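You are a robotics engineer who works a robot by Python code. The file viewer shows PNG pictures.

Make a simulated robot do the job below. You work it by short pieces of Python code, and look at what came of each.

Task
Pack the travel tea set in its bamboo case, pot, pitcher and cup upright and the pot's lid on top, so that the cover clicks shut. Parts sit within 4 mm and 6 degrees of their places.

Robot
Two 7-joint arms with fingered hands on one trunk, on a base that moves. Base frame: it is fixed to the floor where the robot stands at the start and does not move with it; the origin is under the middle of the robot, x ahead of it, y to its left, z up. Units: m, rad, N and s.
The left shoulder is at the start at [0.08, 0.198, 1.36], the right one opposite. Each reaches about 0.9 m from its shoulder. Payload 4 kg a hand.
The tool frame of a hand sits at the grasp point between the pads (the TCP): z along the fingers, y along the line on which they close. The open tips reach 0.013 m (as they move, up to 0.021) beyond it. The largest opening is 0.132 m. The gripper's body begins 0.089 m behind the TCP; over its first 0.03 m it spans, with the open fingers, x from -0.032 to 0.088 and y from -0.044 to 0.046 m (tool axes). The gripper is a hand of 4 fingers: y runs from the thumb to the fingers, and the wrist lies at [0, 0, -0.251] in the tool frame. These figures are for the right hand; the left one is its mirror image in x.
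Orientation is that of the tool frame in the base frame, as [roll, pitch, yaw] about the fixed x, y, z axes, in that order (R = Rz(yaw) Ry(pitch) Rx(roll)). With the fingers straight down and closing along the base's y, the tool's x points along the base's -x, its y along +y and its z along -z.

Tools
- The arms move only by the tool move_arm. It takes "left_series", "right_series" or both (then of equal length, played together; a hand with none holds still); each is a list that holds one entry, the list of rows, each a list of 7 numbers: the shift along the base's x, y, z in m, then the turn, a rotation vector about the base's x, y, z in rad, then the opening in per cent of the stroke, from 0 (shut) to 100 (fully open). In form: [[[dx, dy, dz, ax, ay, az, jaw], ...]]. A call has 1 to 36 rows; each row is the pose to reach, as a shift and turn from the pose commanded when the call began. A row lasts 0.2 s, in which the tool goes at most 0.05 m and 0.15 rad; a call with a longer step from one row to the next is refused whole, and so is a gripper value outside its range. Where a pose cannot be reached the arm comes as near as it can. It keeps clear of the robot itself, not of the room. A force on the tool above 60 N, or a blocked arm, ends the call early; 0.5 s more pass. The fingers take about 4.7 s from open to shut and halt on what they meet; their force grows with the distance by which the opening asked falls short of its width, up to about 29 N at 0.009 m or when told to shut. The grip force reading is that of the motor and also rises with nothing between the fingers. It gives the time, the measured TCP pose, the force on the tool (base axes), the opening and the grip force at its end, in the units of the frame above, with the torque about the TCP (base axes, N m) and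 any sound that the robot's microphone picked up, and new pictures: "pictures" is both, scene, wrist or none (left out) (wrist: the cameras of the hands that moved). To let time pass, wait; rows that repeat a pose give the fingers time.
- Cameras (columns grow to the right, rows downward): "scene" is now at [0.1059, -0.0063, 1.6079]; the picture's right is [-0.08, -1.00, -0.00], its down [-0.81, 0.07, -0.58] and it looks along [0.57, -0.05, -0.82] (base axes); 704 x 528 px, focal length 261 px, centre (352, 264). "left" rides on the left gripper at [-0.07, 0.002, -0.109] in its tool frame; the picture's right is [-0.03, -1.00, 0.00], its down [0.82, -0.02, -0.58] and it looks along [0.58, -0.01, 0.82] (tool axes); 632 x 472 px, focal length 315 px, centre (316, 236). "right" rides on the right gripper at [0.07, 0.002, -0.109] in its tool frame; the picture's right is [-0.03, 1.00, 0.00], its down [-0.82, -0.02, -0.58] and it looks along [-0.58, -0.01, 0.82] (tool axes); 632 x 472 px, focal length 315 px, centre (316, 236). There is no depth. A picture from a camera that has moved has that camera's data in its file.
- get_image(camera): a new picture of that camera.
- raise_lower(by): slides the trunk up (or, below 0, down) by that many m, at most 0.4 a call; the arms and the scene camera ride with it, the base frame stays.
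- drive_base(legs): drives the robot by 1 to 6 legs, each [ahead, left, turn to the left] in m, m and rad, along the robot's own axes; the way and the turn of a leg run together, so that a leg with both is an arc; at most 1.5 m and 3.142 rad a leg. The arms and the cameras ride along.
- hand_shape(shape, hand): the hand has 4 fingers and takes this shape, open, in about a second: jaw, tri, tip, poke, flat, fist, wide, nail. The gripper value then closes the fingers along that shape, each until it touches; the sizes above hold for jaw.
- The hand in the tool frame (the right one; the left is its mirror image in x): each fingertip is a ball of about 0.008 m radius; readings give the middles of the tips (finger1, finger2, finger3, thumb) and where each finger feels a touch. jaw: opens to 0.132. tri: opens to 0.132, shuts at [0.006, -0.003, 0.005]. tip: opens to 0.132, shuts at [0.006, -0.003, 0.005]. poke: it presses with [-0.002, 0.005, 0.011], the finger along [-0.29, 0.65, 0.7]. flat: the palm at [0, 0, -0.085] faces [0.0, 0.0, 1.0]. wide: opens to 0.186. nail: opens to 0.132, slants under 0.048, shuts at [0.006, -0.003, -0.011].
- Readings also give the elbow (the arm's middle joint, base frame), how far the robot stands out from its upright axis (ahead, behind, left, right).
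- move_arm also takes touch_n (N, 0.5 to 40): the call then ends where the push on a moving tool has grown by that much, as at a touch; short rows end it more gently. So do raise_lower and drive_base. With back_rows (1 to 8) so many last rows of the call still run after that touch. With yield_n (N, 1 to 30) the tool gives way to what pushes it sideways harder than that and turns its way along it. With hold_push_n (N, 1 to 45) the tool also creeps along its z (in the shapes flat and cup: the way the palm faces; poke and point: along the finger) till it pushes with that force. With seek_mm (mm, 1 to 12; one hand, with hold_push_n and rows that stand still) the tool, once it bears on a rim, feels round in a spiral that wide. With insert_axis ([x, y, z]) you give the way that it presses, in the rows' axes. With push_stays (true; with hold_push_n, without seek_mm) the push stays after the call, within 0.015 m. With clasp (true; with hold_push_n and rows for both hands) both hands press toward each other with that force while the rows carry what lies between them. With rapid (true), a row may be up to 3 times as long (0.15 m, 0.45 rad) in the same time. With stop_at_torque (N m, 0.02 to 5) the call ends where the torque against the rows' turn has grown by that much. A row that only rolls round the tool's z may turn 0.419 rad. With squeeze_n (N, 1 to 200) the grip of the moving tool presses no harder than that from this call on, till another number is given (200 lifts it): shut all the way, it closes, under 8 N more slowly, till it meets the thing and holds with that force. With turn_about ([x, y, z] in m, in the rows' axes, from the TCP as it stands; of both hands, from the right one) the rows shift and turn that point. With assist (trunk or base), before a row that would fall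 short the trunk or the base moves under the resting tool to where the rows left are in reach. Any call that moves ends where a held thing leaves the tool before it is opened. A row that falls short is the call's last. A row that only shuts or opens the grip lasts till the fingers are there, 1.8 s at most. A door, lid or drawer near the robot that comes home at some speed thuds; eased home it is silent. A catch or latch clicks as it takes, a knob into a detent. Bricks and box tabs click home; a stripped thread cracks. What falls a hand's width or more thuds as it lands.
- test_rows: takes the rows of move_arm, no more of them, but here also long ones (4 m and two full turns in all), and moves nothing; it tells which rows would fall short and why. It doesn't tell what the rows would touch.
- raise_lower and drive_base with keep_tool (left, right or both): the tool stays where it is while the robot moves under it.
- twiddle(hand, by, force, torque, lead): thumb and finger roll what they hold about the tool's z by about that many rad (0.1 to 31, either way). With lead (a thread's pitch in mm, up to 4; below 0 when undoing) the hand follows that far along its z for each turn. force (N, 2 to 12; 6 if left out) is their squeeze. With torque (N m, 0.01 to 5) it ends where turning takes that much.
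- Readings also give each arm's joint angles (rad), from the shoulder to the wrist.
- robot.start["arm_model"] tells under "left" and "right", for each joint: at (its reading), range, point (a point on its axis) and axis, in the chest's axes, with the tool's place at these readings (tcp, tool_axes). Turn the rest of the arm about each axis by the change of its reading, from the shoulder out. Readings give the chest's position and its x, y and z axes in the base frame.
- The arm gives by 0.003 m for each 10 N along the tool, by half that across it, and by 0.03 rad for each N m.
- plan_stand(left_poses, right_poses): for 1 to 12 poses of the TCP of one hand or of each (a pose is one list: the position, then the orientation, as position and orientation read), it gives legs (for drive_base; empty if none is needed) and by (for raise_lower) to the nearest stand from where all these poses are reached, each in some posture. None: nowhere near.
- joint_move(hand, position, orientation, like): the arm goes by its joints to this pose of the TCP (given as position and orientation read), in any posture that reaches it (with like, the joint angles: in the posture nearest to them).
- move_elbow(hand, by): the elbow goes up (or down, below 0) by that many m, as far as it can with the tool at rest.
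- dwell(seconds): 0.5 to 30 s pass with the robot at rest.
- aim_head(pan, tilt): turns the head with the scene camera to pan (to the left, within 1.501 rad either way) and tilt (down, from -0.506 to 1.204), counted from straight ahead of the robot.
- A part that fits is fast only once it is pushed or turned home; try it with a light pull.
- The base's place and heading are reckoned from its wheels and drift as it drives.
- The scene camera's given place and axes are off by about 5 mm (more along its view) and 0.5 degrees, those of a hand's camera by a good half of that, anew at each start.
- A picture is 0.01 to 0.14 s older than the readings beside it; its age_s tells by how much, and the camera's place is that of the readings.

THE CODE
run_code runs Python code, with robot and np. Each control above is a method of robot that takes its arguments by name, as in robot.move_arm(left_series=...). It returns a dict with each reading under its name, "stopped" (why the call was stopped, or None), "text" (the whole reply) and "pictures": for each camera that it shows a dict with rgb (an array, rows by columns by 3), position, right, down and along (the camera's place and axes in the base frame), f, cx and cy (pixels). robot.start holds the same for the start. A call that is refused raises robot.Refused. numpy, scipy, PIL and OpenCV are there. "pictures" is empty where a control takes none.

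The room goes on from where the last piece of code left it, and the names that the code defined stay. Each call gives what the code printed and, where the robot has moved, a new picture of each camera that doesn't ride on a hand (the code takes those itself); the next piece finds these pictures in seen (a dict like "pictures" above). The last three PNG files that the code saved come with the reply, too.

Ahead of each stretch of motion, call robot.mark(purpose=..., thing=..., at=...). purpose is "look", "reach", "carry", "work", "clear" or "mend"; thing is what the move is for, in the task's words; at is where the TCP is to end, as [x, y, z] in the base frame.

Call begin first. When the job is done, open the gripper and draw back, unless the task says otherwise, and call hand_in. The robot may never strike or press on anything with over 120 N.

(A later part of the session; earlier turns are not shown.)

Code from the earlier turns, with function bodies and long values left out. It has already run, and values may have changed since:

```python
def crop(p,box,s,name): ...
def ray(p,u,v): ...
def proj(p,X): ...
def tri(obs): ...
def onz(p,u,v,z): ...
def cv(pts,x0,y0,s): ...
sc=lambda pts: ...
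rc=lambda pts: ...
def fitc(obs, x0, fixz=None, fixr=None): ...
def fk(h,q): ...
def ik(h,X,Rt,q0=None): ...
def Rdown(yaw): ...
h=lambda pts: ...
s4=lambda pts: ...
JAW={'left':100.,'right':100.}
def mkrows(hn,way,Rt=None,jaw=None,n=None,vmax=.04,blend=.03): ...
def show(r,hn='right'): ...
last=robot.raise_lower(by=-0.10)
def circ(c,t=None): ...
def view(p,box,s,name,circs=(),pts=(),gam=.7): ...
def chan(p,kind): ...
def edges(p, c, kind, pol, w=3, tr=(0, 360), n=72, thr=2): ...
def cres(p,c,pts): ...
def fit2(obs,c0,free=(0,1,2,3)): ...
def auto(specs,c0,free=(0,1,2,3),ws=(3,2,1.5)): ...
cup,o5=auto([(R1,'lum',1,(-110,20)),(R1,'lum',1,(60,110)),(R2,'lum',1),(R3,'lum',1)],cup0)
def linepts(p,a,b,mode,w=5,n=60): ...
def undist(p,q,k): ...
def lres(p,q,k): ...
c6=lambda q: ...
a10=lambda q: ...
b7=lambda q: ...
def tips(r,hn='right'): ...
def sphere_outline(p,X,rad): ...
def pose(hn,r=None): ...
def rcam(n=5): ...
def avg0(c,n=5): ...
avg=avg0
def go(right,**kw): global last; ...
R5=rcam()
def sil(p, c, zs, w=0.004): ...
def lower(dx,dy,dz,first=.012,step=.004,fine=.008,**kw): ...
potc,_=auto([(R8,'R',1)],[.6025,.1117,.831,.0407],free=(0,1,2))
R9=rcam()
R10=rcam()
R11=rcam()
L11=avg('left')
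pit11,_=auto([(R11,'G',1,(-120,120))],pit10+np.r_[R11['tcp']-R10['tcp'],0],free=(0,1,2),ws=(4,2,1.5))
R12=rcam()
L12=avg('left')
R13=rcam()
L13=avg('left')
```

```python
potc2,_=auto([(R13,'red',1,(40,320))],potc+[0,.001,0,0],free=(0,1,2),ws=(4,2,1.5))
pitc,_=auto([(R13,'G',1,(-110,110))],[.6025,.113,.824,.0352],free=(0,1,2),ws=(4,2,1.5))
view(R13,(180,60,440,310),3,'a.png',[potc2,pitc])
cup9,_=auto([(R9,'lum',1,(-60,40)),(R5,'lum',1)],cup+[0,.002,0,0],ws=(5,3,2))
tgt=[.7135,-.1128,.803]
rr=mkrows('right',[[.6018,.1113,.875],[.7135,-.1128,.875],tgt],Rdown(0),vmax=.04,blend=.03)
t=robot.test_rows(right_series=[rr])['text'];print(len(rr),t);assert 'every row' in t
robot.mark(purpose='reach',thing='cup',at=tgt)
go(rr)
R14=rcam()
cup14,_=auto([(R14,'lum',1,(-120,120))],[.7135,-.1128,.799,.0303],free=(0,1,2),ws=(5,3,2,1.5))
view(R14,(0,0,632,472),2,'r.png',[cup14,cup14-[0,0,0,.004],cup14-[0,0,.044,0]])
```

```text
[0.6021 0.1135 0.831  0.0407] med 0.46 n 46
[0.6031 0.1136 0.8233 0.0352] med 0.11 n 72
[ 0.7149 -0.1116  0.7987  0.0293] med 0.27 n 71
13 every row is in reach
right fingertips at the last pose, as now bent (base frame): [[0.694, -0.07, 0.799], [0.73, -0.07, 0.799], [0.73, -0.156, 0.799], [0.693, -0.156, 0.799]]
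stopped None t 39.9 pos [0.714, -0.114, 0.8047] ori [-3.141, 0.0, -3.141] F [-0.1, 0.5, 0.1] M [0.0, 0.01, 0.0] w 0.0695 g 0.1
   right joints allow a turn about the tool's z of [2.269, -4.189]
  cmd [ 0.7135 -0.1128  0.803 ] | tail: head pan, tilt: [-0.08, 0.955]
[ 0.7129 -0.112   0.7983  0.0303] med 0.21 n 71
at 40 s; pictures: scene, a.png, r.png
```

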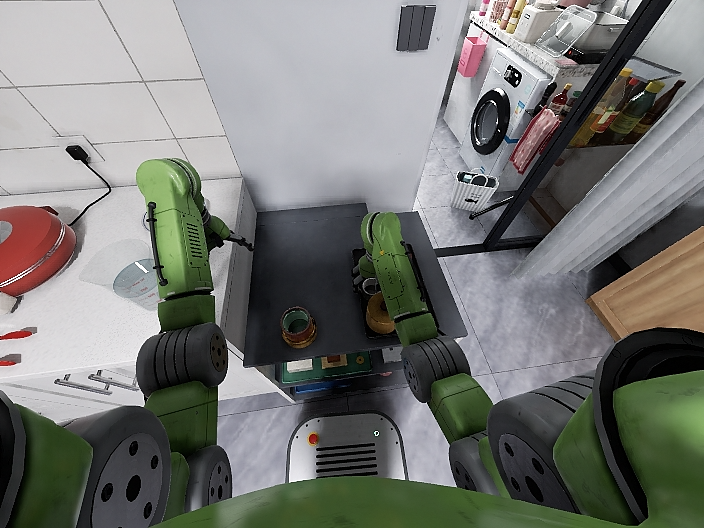

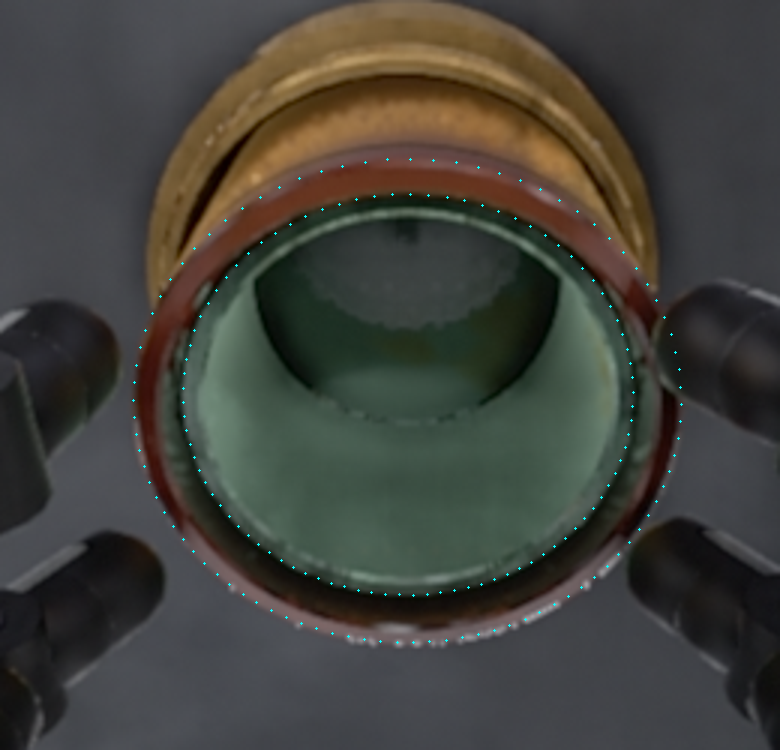

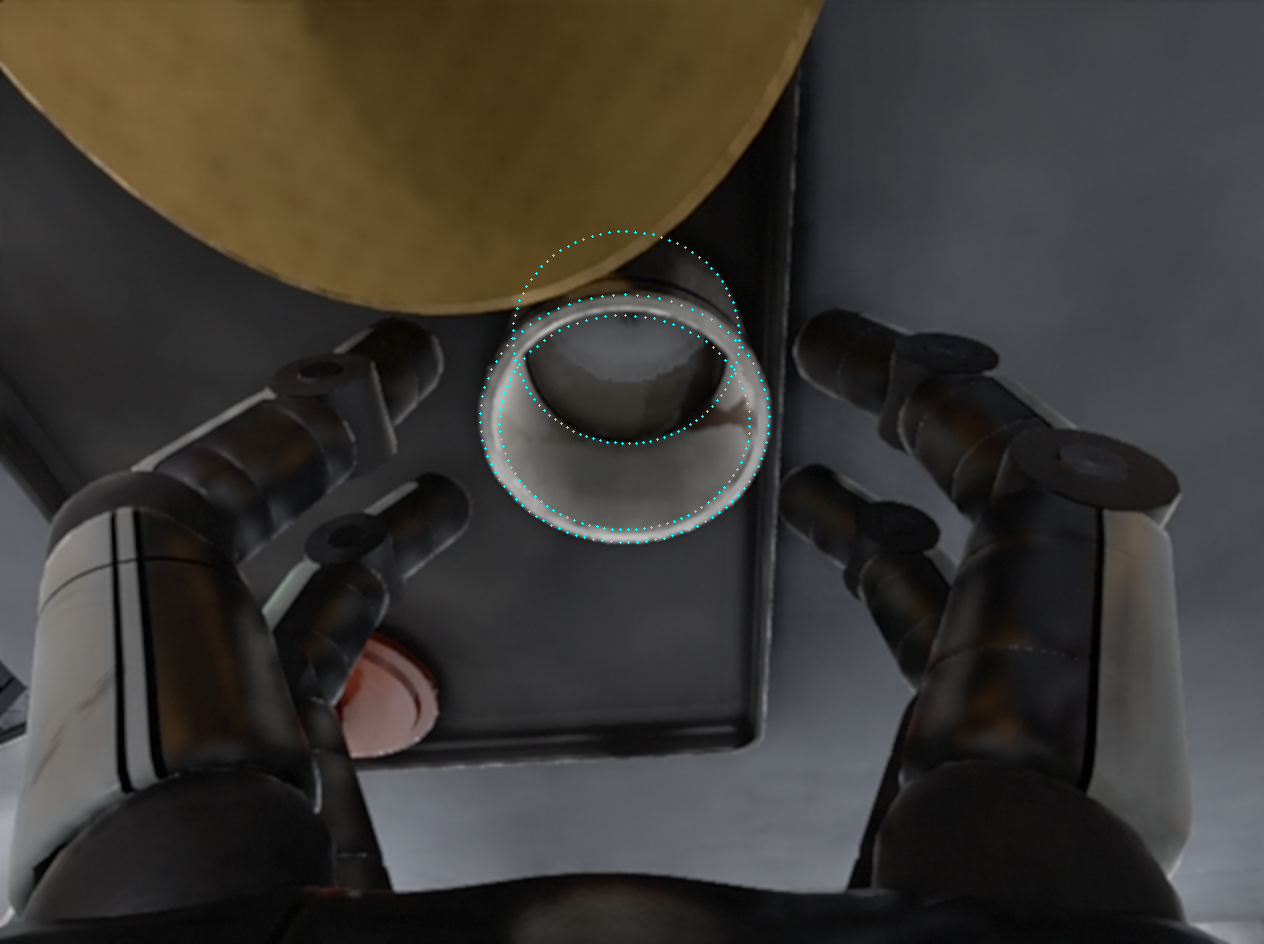

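```python
robot.mark(purpose='reach',thing='cup',at=[.712,-.112,.799])
d=[-.0015,.0008,-.004,0,0,0]
go([d+[47],d+[0],d+[0]],squeeze_n=9)
print(last['right_fingertips'])
R15=rcam()
cup15,_=auto([(R15,'lum',1,(-120,120))],cup14,free=(0,1,2),ws=(4,2,1.5));print(cup15[:3]-R15['tcp'])
view(R15,(180,80,440,310),4,'r.png',[cup15,cup15-[0,0,0,.004],cup15-[0,0,.044,0]])
```

```text
stopped None t 41.6 pos [0.7103, -0.1115, 0.7991] ori [-3.141, 0.0, -3.141] F [0.5, 1.0, -0.2] M [-0.03, 0.02, -0.01] w 0.0456 g 9.2
   left_mean force [0.46, 0.25, 0.29]
   right_mean force [0.45, -0.06, -0.05]
   right_touch [[0.0151, 0.025, 0.0052], [-0.016, 0.0252, 0.0057], [-0.0142, -0.0274, 0.0047], [0.0163, -0.0254, 0.0049]]
   right joints allow a turn about the tool's z of [2.269, -4.189]
  cmd [ 0.712 -0.112  0.799] | tail: head pan, tilt: [-0.08, 0.955]
[[0.018, 0.0302, 0.0052], [-0.0178, 0.0307, 0.005], [-0.0187, -0.031, 0.0052], [0.0191, -0.0303, 0.0046]]
[ 0.7129 -0.1122  0.7987  0.0303] med 0.31 n 72
[ 0.00091495 -0.00016652 -0.00033078]
at 42 s; pictures: scene, r.png
```

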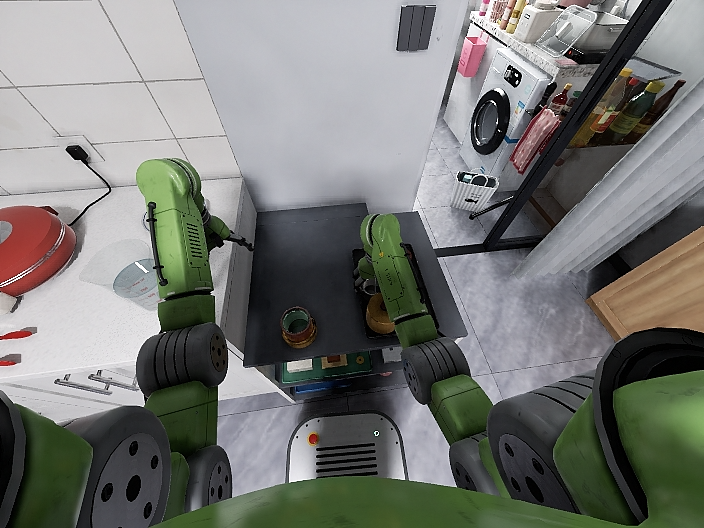

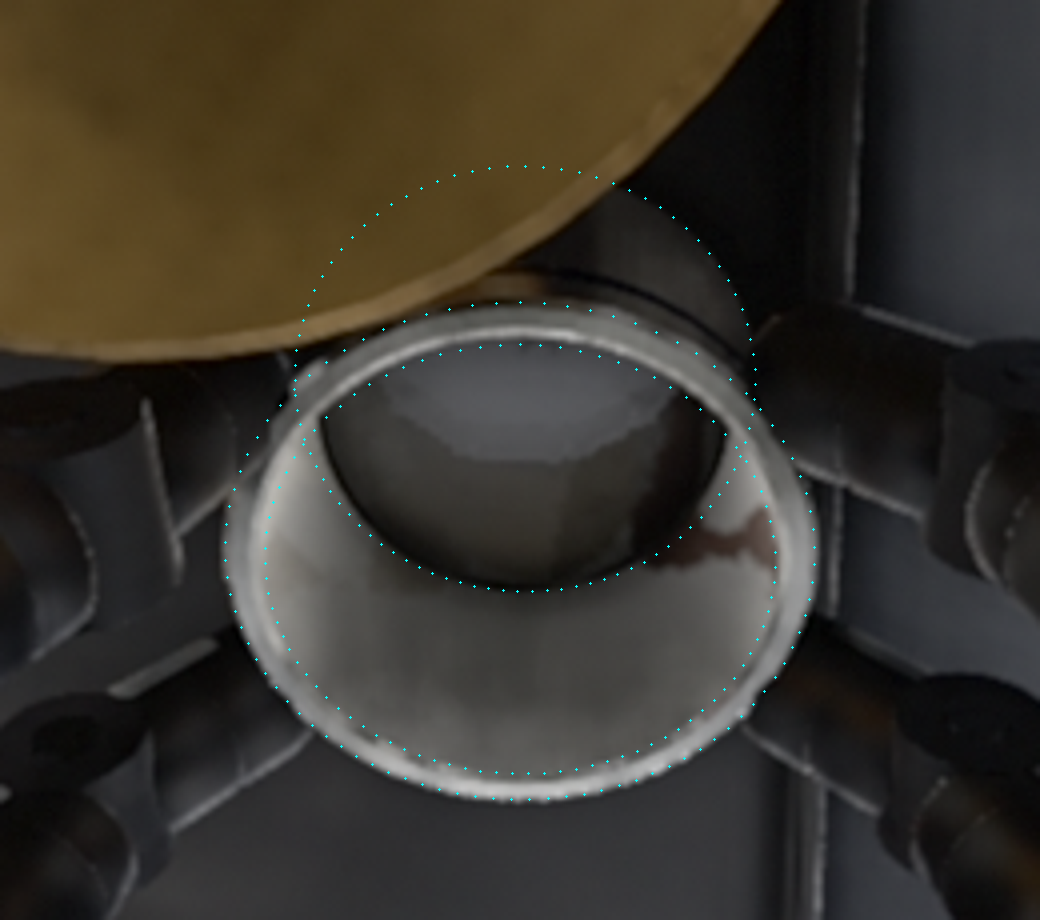

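```python
tgt=[.6022,.1132,.883]
rr=mkrows('right',[[.713,-.112,.90],[.635,.05,.90],tgt],Rdown(0),vmax=.038,blend=.032)
t=robot.test_rows(right_series=[rr])['text'];print(len(rr),t);assert 'every row' in t
robot.mark(purpose='carry',thing='cup',at=tgt)
go(rr)
R16=rcam();L16=avg('left')
cup16,_=auto([(R16,'lum',1,(-120,120))],cup15+np.r_[R16['tcp']-R15['tcp'],0],free=(0,1,2),ws=(4,2,1.5));print(cup16[:3]-R16['tcp'])
a=sil(L16,[.6025,.1130,0,.050],[.757,.762,.767,.772]);a=sil(L13,[.6025,.1130,0,.050],[.757,.762,.767,.772])
b=sil(L16,cup16,[.846,.852,.86,.865])
for R_ in (R13,R16): auto([(R_,'wood',1,(100,140)),(R_,'wood',1,(220,260))],[.6025,.112,.774,.0502],free=(0,1))
view(R16,(180,60,440,310),5,'r.png',[cup16,cup16-[0,0,.044,0],potc2,pitc-[0,0,0,.004]])
view(L16,(230,210,400,420),5,'l.png',[cup16-[0,0,.044,0],potc2])
```

```text
14 every row is in reach
right fingertips at the last pose, as now bent (base frame): [[0.583, 0.143, 0.879], [0.619, 0.144, 0.879], [0.619, 0.081, 0.879], [0.582, 0.083, 0.879]]
stopped None t 44.9 pos [0.6007, 0.114, 0.8829] ori [-3.139, 0.0, -3.141] F [0.0, -0.1, -2.0] M [0.04, 0.03, -0.03] w 0.0456 g 9.2
   right_touch [[0.0154, 0.0256, 0.0047], [-0.0159, 0.0263, 0.0054], [-0.015, -0.0266, 0.0045], [0.0156, -0.0255, 0.0056]]
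   right joints allow a turn about the tool's z of [1.92, -4.538]
  cmd [0.6022 0.1132 0.883 ] | tail: head pan, tilt: [-0.08, 0.955]
[0.604  0.113  0.8817 0.0303] med 0.19 n 72
[ 0.00179284 -0.00016357 -0.00133885]
lat dir [ 0.824 -0.566]
[[ 0.757 -0.8   48.9  ]
 [ 0.762 -1.275 49.075]
 [ 0.767 -0.775 49.225]
 [ 0.772 -1.2   49.35 ]]
lat dir [ 0.823 -0.568]
[[ 0.757  0.45  49.   ]
 [ 0.762  0.125 49.125]
 [ 0.767  0.25  49.6  ]
 [ 0.772  0.05  49.2  ]]
lat dir [ 0.827 -0.562]
[[ 0.846 -2.675 30.175]
 [ 0.852 -2.625 29.925]
 [ 0.86  -0.9   28.3  ]
 [ 0.865 -0.575 28.025]]
[0.6021 0.1126 0.774  0.0502] med 0.1 n 144
[0.602  0.1116 0.774  0.0502] med 0.1 n 144
at 45 s; pictures: scene, r.png, l.png
```

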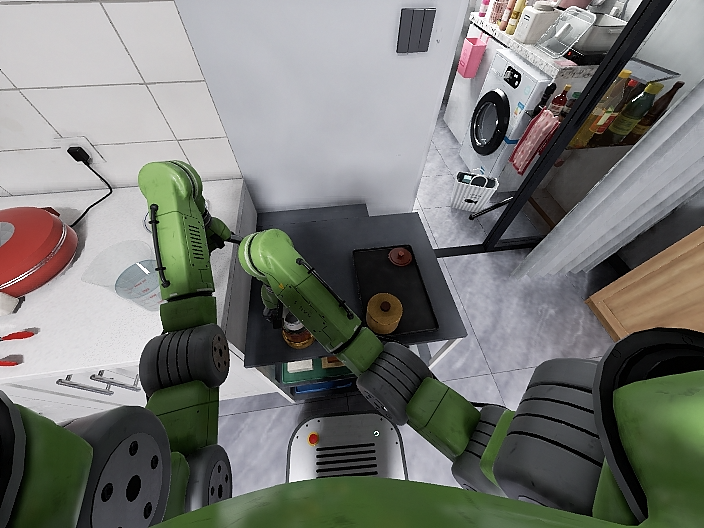

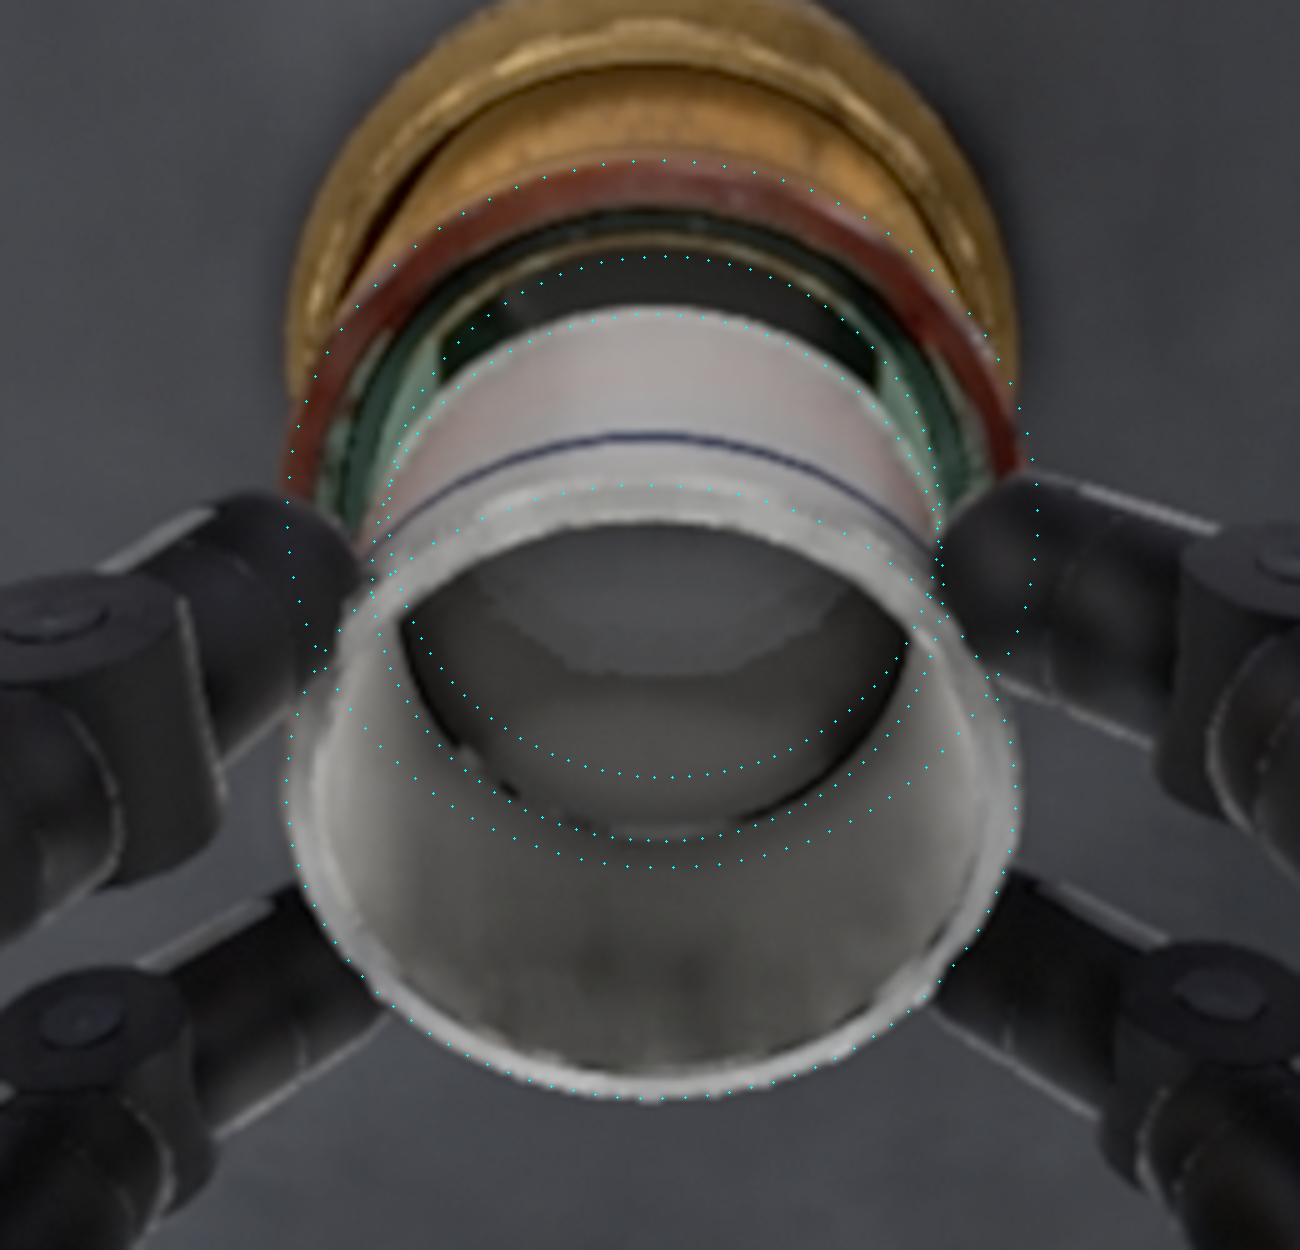

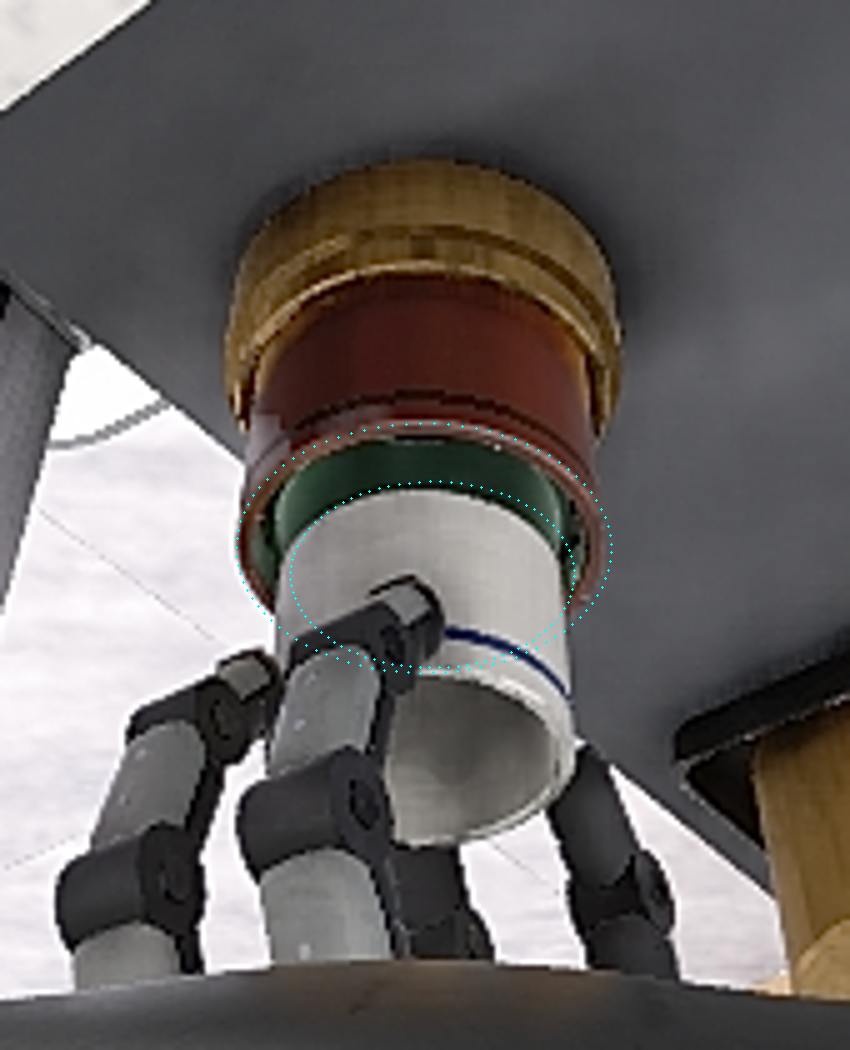

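```python
robot.mark(purpose='carry',thing='cup',at=[.6015,.1126,.8442])
lower(-.0007,-.0006,.0388,first=.008,step=.005,fine=.004,touch_n=3.5)
R17=rcam();L17=avg('left')
view(R17,(180,60,440,310),4,'r.png')
view(L17,(230,210,400,420),5,'l.png')
```

```text
stopped None t 47.3 pos [0.5992, 0.1129, 0.8458] ori [-3.141, 0.0, -3.141] F [-0.1, 0.4, 1.5] M [0.06, 0.04, -0.01] w 0.0456 g 9.1
   right_touch [[0.0169, 0.0266, 0.0066], [-0.0162, 0.0258, 0.0045], [-0.0141, -0.0276, 0.0053], [0.0164, -0.0253, 0.0051]]
   right joints allow a turn about the tool's z of [1.92, -4.538]
  cmd [0.6015 0.1126 0.8442] | tail: head pan, tilt: [-0.08, 0.955]
at 47 s; pictures: scene, r.png, l.png
```

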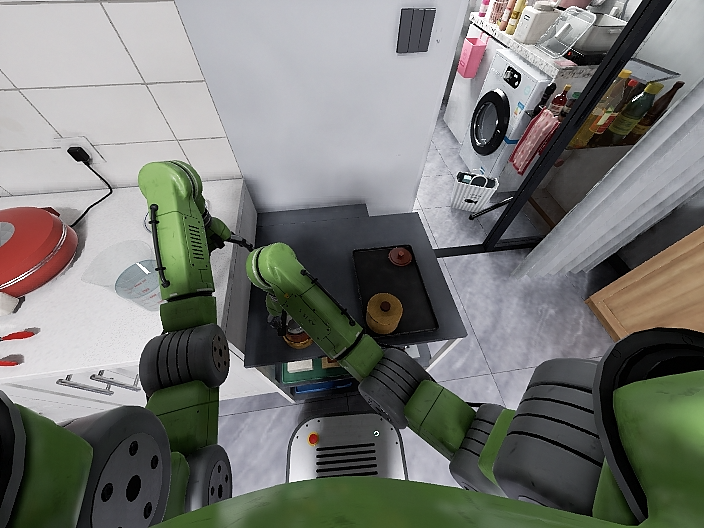

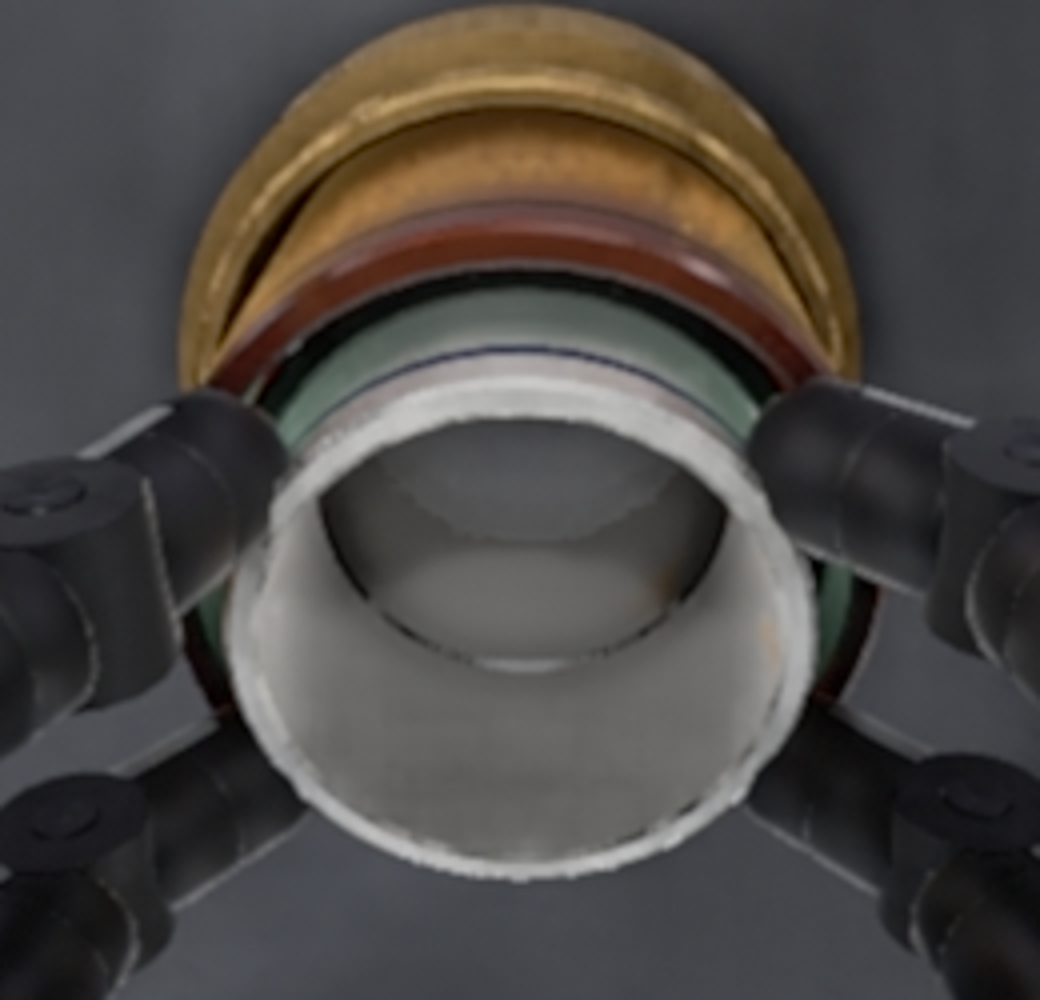

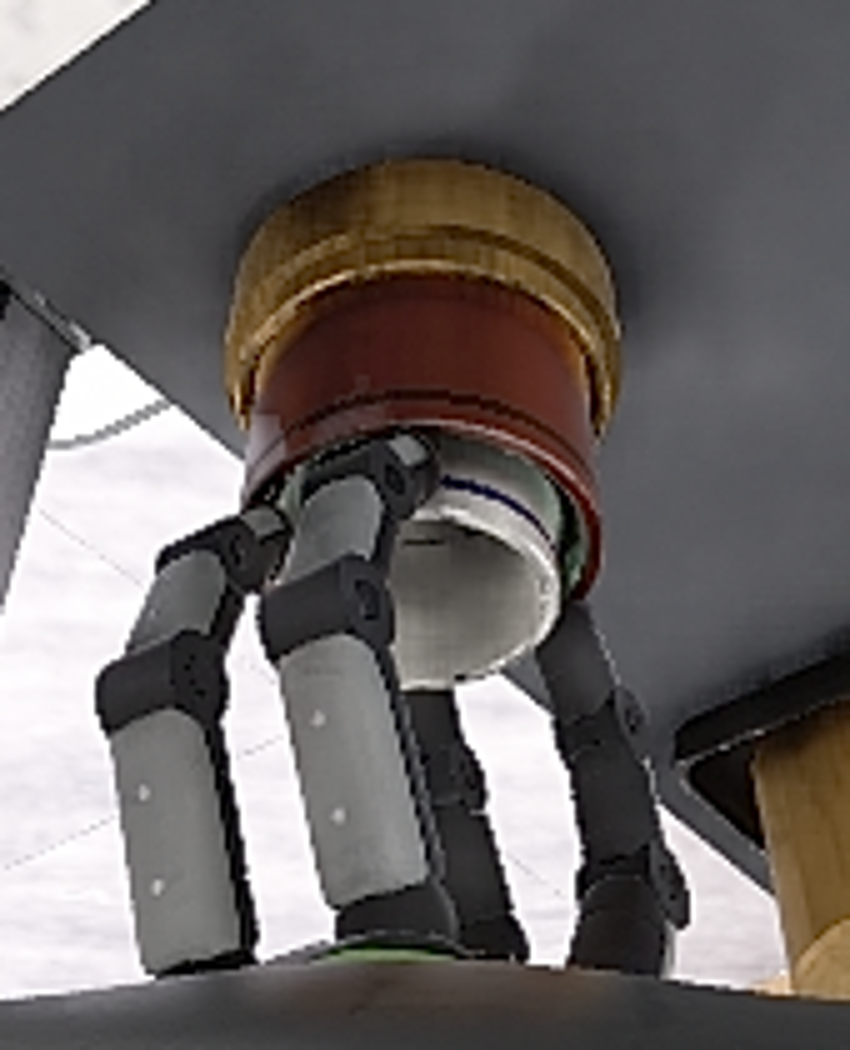

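```python
robot.mark(purpose='clear',thing='cup',at=[.6015,.1126,.872])
go([[0,0,.0012,0,0,0,38],[0,0,.0012,0,0,0,43],[0,0,.006,0,0,0,46],[0,0,.02,0,0,0,50],[0,0,.028,0,0,0,52]])
R18=rcam();L18=avg('left')
potc3,_=auto([(R18,'red',1,(40,320))],potc2,free=(0,1,2),ws=(4,2,1.5))
view(R18,(200,60,420,280),5,'r.png')
view(L18,(230,210,400,420),5,'l.png')
```

```text
stopped None t 49.5 pos [0.5997, 0.1135, 0.8738] ori [-3.141, 0.0, -3.141] F [0.2, 0.3, -0.4] M [0.03, 0.03, -0.02] w 0.0681 g 0.1
   right joints allow a turn about the tool's z of [1.92, -4.538]
  cmd [0.6015 0.1126 0.8722] | tail: head pan, tilt: [-0.08, 0.955]
[0.6035 0.1126 0.8301 0.0407] med 0.45 n 59
at 49 s; pictures: scene, r.png, l.png
```

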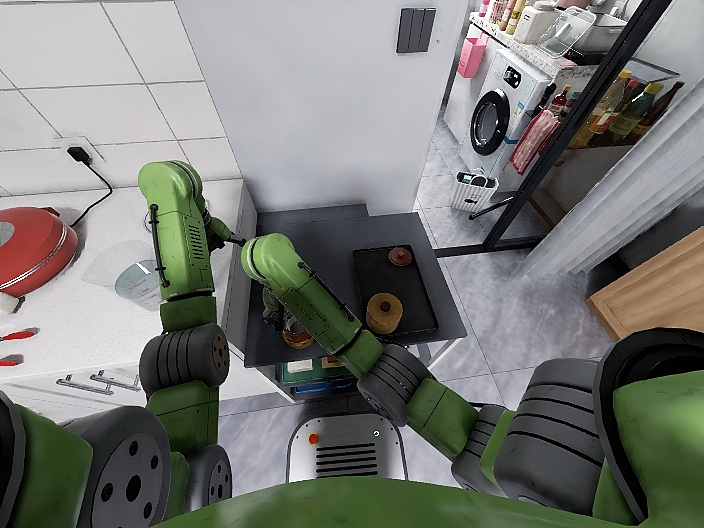

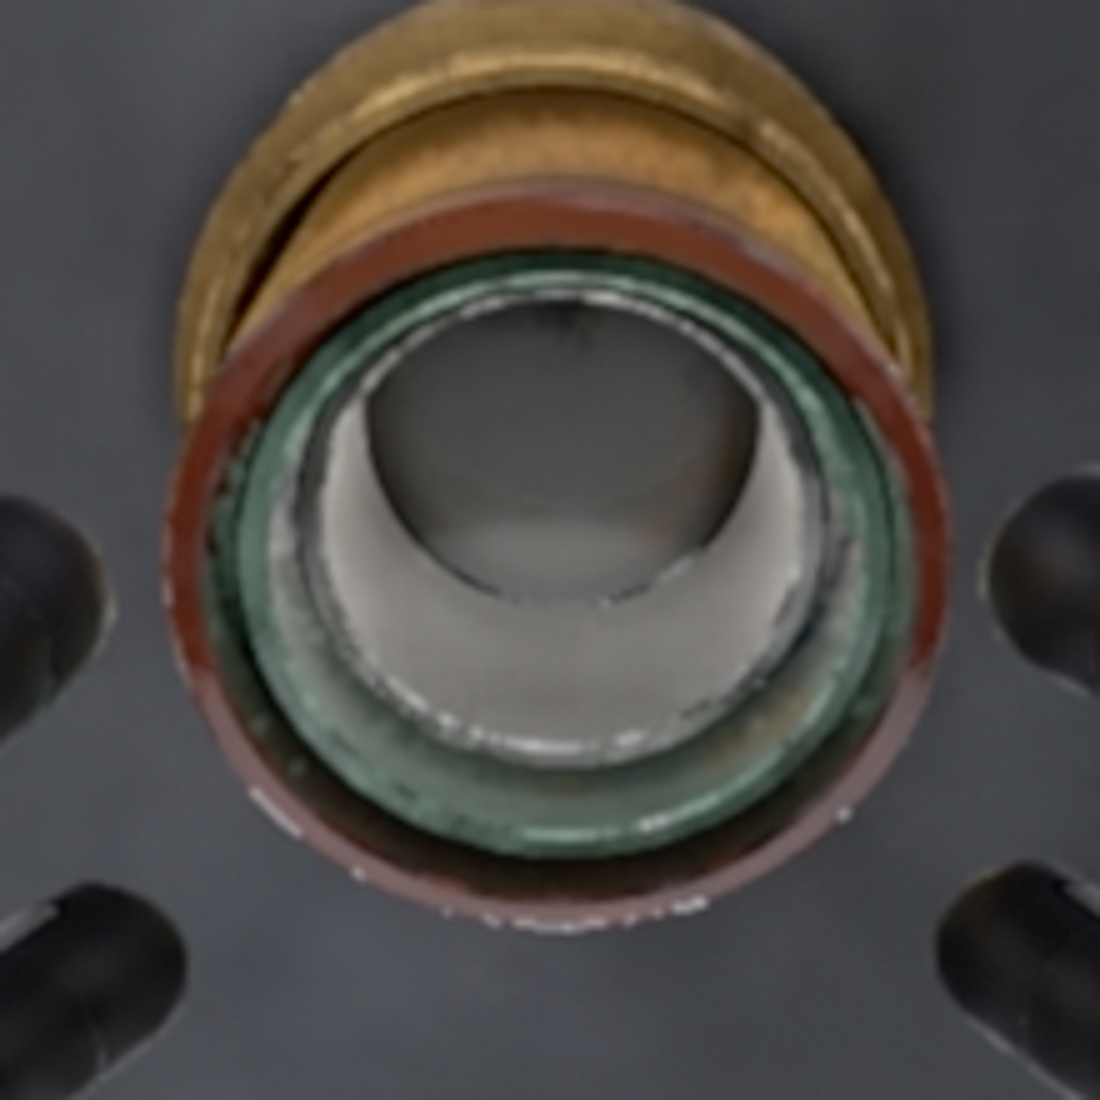

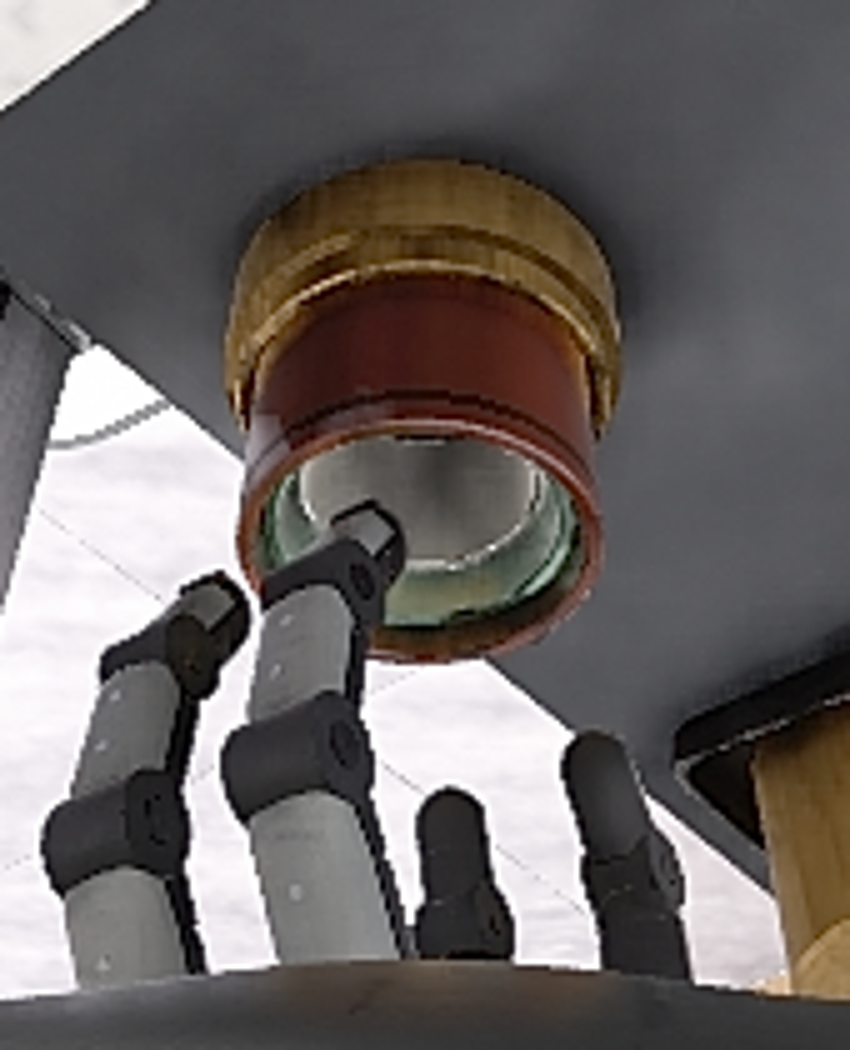

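```python
tgt=[.853,-.231,.805]
robot.mark(purpose='reach',thing="pot's lid",at=tgt)
last=robot.hand_shape(shape='tri',hand='right');show(last);print(last['right_fingertips']);JAW['right']=100.
rr=mkrows('right',[[.80,-.13,.868],tgt],Rdown(0),jaw=30,vmax=.042,blend=.06)
t=robot.test_rows(right_series=[rr])['text'];print(len(rr),t);assert 'every row' in t
go(rr);print(last['right_fingertips'])
R19=rcam()
lid19,_=auto([(R19,'R',1)],[.851,-.2316,.7665,.0406],free=(0,1,2),ws=(5,3,2,1.5))
view(R19,(0,0,632,472),2,'r.png',[lid19])
view(R10,(260,270,390,370),8,'a.png')
```

```text
stopped None t 50.4 pos [0.5998, 0.1135, 0.8737] ori [-3.141, 0.0, -3.141] F [0.5, 0.7, -0.9] M [0.04, -0.01, -0.04] w 0.1246 g 0.0
[[0.0188, 0.0729, 0.0046], [-0.0188, 0.0729, 0.0058], [-0.0181, -0.0731, 0.0052], [0.0185, -0.0728, 0.0054]]
16 every row is in reach
right fingertips at the last pose, as now bent (base frame): [[0.834, -0.158, 0.801], [0.87, -0.158, 0.801], [0.87, -0.304, 0.801], [0.833, -0.304, 0.801]]
stopped None t 53.8 pos [0.8511, -0.2315, 0.8064] ori [-3.141, -0.004, 3.14] F [0.3, 0.3, -0.2] M [0.0, 0.02, 0.03] w 0.0397 g 0.0
   right joints allow a turn about the tool's z of [2.094, -3.84]
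  cmd [ 0.853 -0.231  0.805] | tail: head pan, tilt: [-0.08, 0.955]
[[0.0183, 0.0278, 0.0049], [-0.0183, 0.0265, 0.0048], [-0.0182, -0.0279, 0.0053], [0.0195, -0.0265, 0.0049]]
[ 0.8506 -0.2309  0.7649  0.0406] med 0.21 n 61
at 54 s; pictures: scene, r.png, a.png
```

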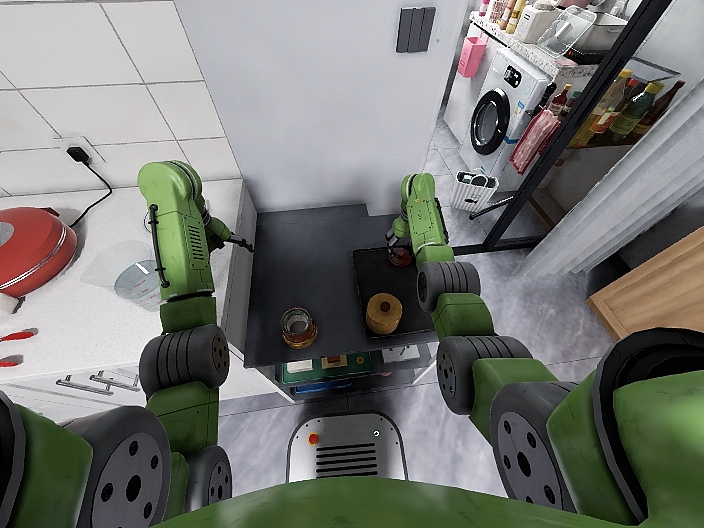

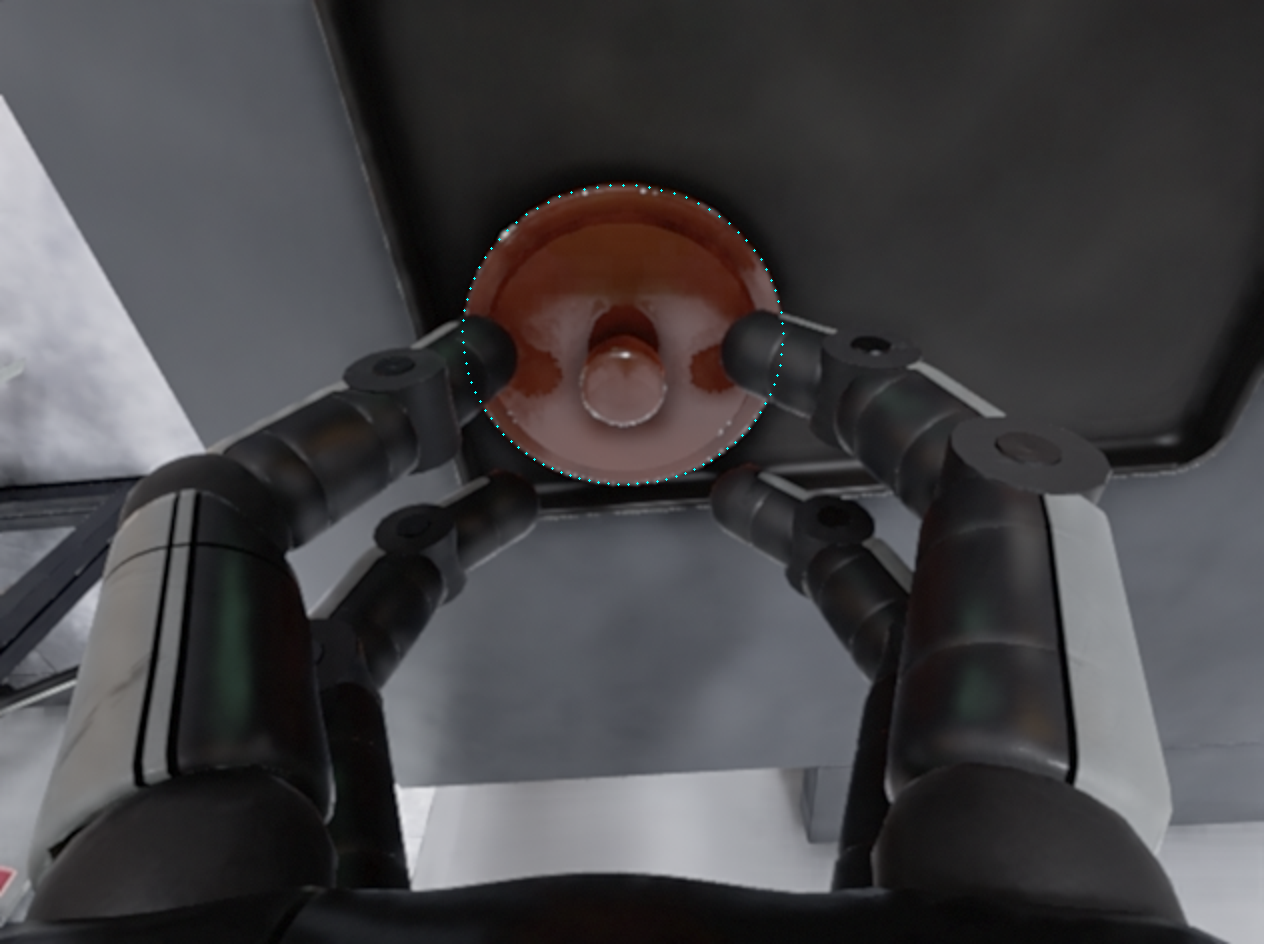

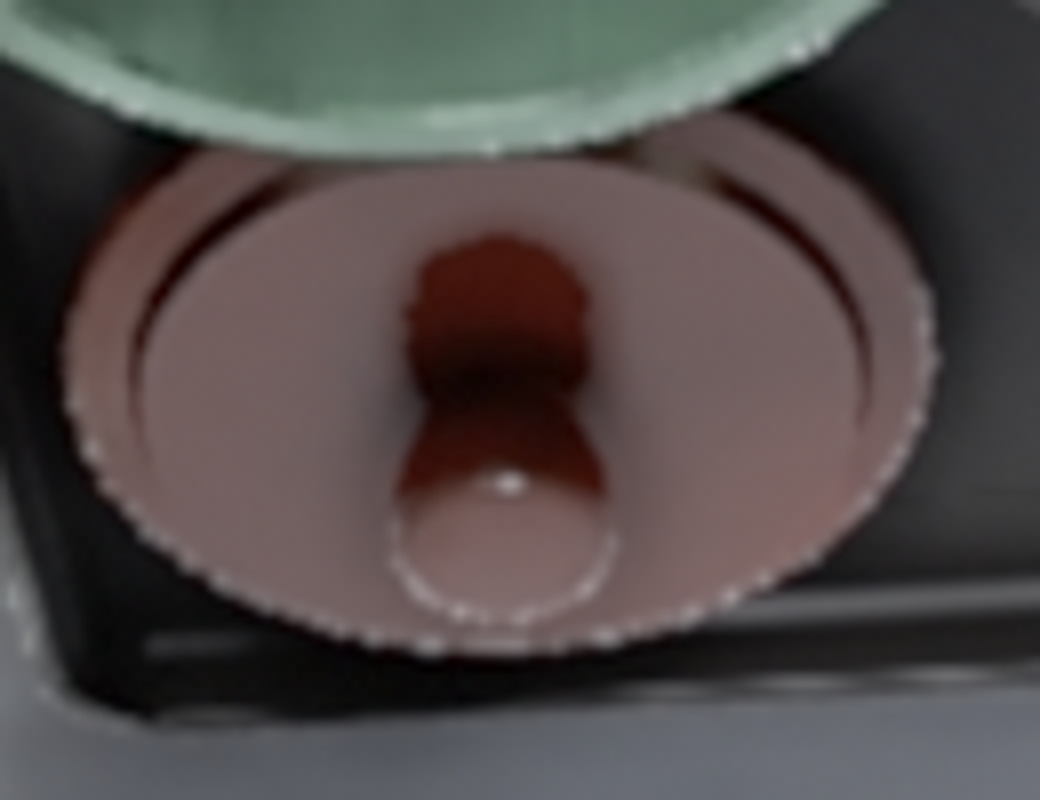

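```python
a8=lambda q:cv(q,260,270,8)
l2,_=auto([(R19,'R',1),(R10,'R',1,(-120,120))],lid19,ws=(3,2))
print('knob top',fit2([(R19,h([(581,388),(667,388),(624,428),(624,352)])),(R10,a8([(390,545),(620,540),(505,627),(508,480)]))],[*l2[:2],.786,.0105]))
print('lid top',fit2([(R19,h([(622,222),(520,268),(725,262),(624,472)])),(R10,a8([(140,400),(868,385),(240,225),(780,225),(500,157)]))],[*l2[:2],.768,.035]))
rr=mkrows('right',[[.8682,-.2306,.783]],Rdown(0),jaw=26,n=4);print(robot.test_rows(right_series=[rr])['text'])
view(R19,(220,80,400,260),6,'a.png')
```

```text
[ 0.8505 -0.2311  0.7651  0.0407] med 0.31 n 133
knob top (array([ 0.85138318, -0.23062647,  0.7826771 ,  0.01005574]), 0.24577194463779667, 8)
lid top (array([ 0.85161721, -0.23055861,  0.76622647,  0.03426847]), 0.400704987359568, 9)
every row is in reach
right fingertips at the last pose, as now bent (base frame): [[0.849, -0.202, 0.779], [0.885, -0.203, 0.779], [0.885, -0.257, 0.779], [0.848, -0.257, 0.779]]
at 54 s; pictures: scene, a.png
```

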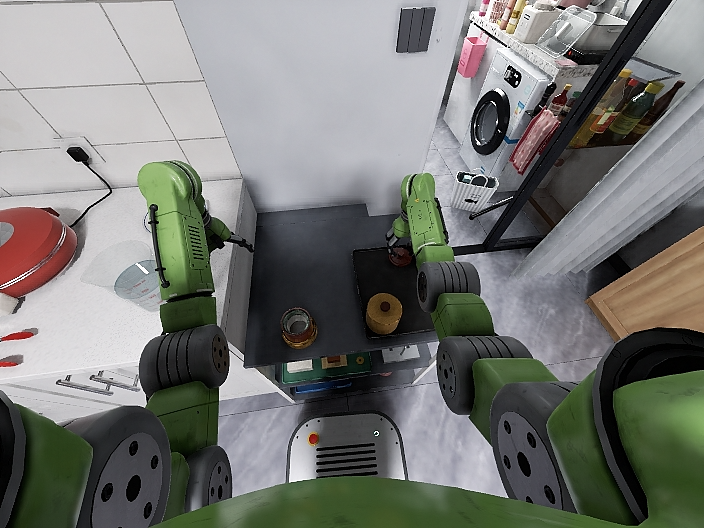

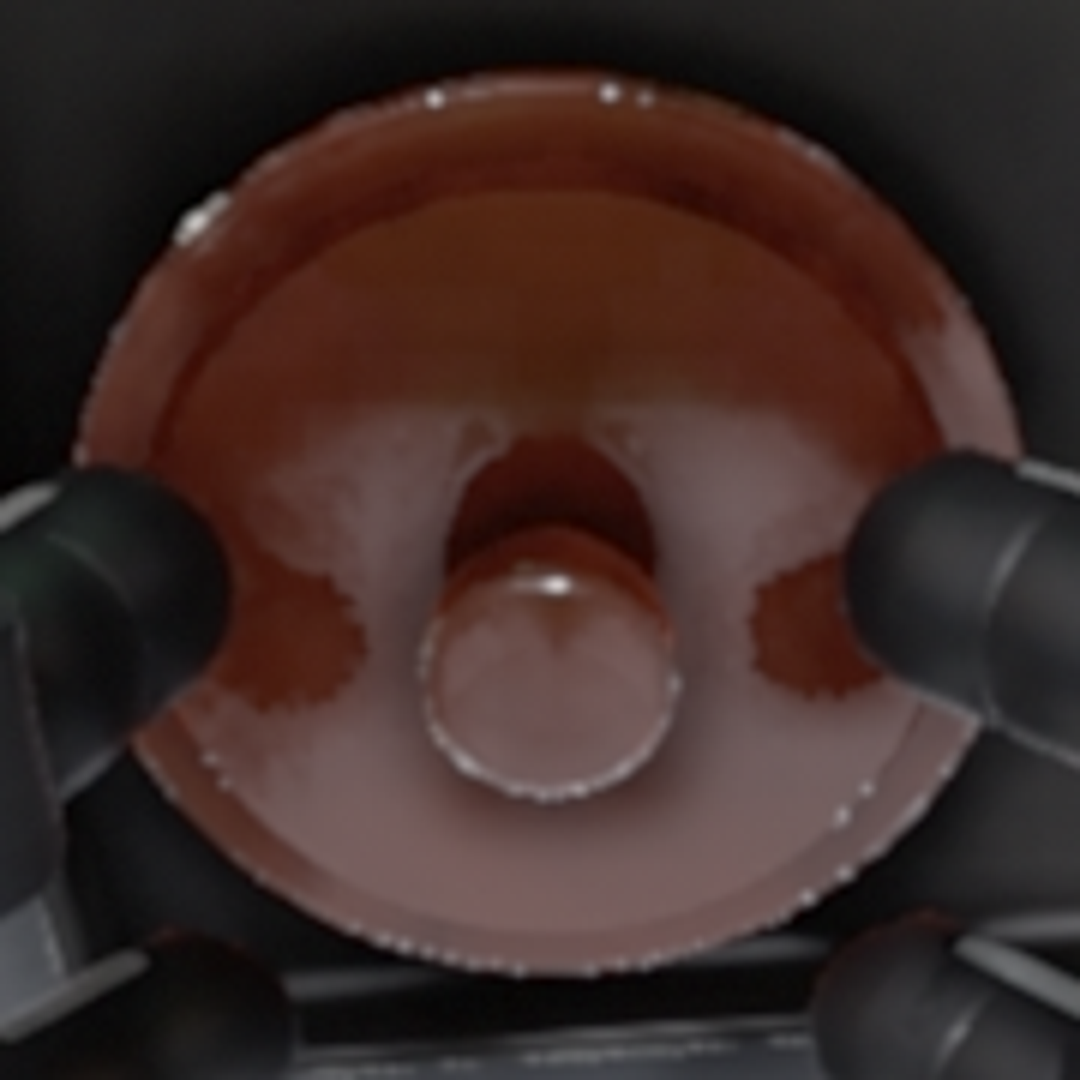

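```python
tgt=[.8689,-.2304,.7815]
robot.mark(purpose='reach',thing="pot's lid",at=tgt)
go(mkrows('right',[tgt],Rdown(0),jaw=24,n=4));print(last['right_fingertips'])
R20=rcam()
lid20,_=auto([(R20,'R',1,(110,250)),(R20,'R',1,(-90,90))],lid19,free=(0,1,2),ws=(5,3,2,1.5))
T=R20['tcp']+np.array(last['right_fingertips'])@R20['R'].T;print(T)
view(R20,(200,60,420,280),5,'a.png',[lid20,[lid20[0]+.0007,lid20[1]+.0003,lid20[2]+.0178,.01]],pts=np.concatenate([sphere_outline(R20,X,.0075) for X in T]))
```

```text
stopped None t 55.1 pos [0.869, -0.2294, 0.7829] ori [-3.14, -0.002, -3.141] F [-0.3, 0.2, 0.7] M [-0.01, 0.02, -0.01] w 0.0318 g 0.0
   right joints allow a turn about the tool's z of [2.094, -4.014]
  cmd [ 0.8689 -0.2304  0.7815] | tail: head pan, tilt: [-0.08, 0.955]
[[0.018, 0.0227, 0.0051], [-0.0174, 0.0237, 0.0051], [-0.0175, -0.0237, 0.0049], [0.0189, -0.024, 0.005]]
[ 0.8502 -0.2308  0.7647  0.0406] med 0.3 n 126
[[ 0.85087632 -0.20771883  0.77639986]
 [ 0.88627565 -0.20669785  0.77632747]
 [ 0.88640429 -0.2540974   0.77660276]
 [ 0.85000435 -0.25441914  0.77657604]]
at 55 s; pictures: scene, a.png
```

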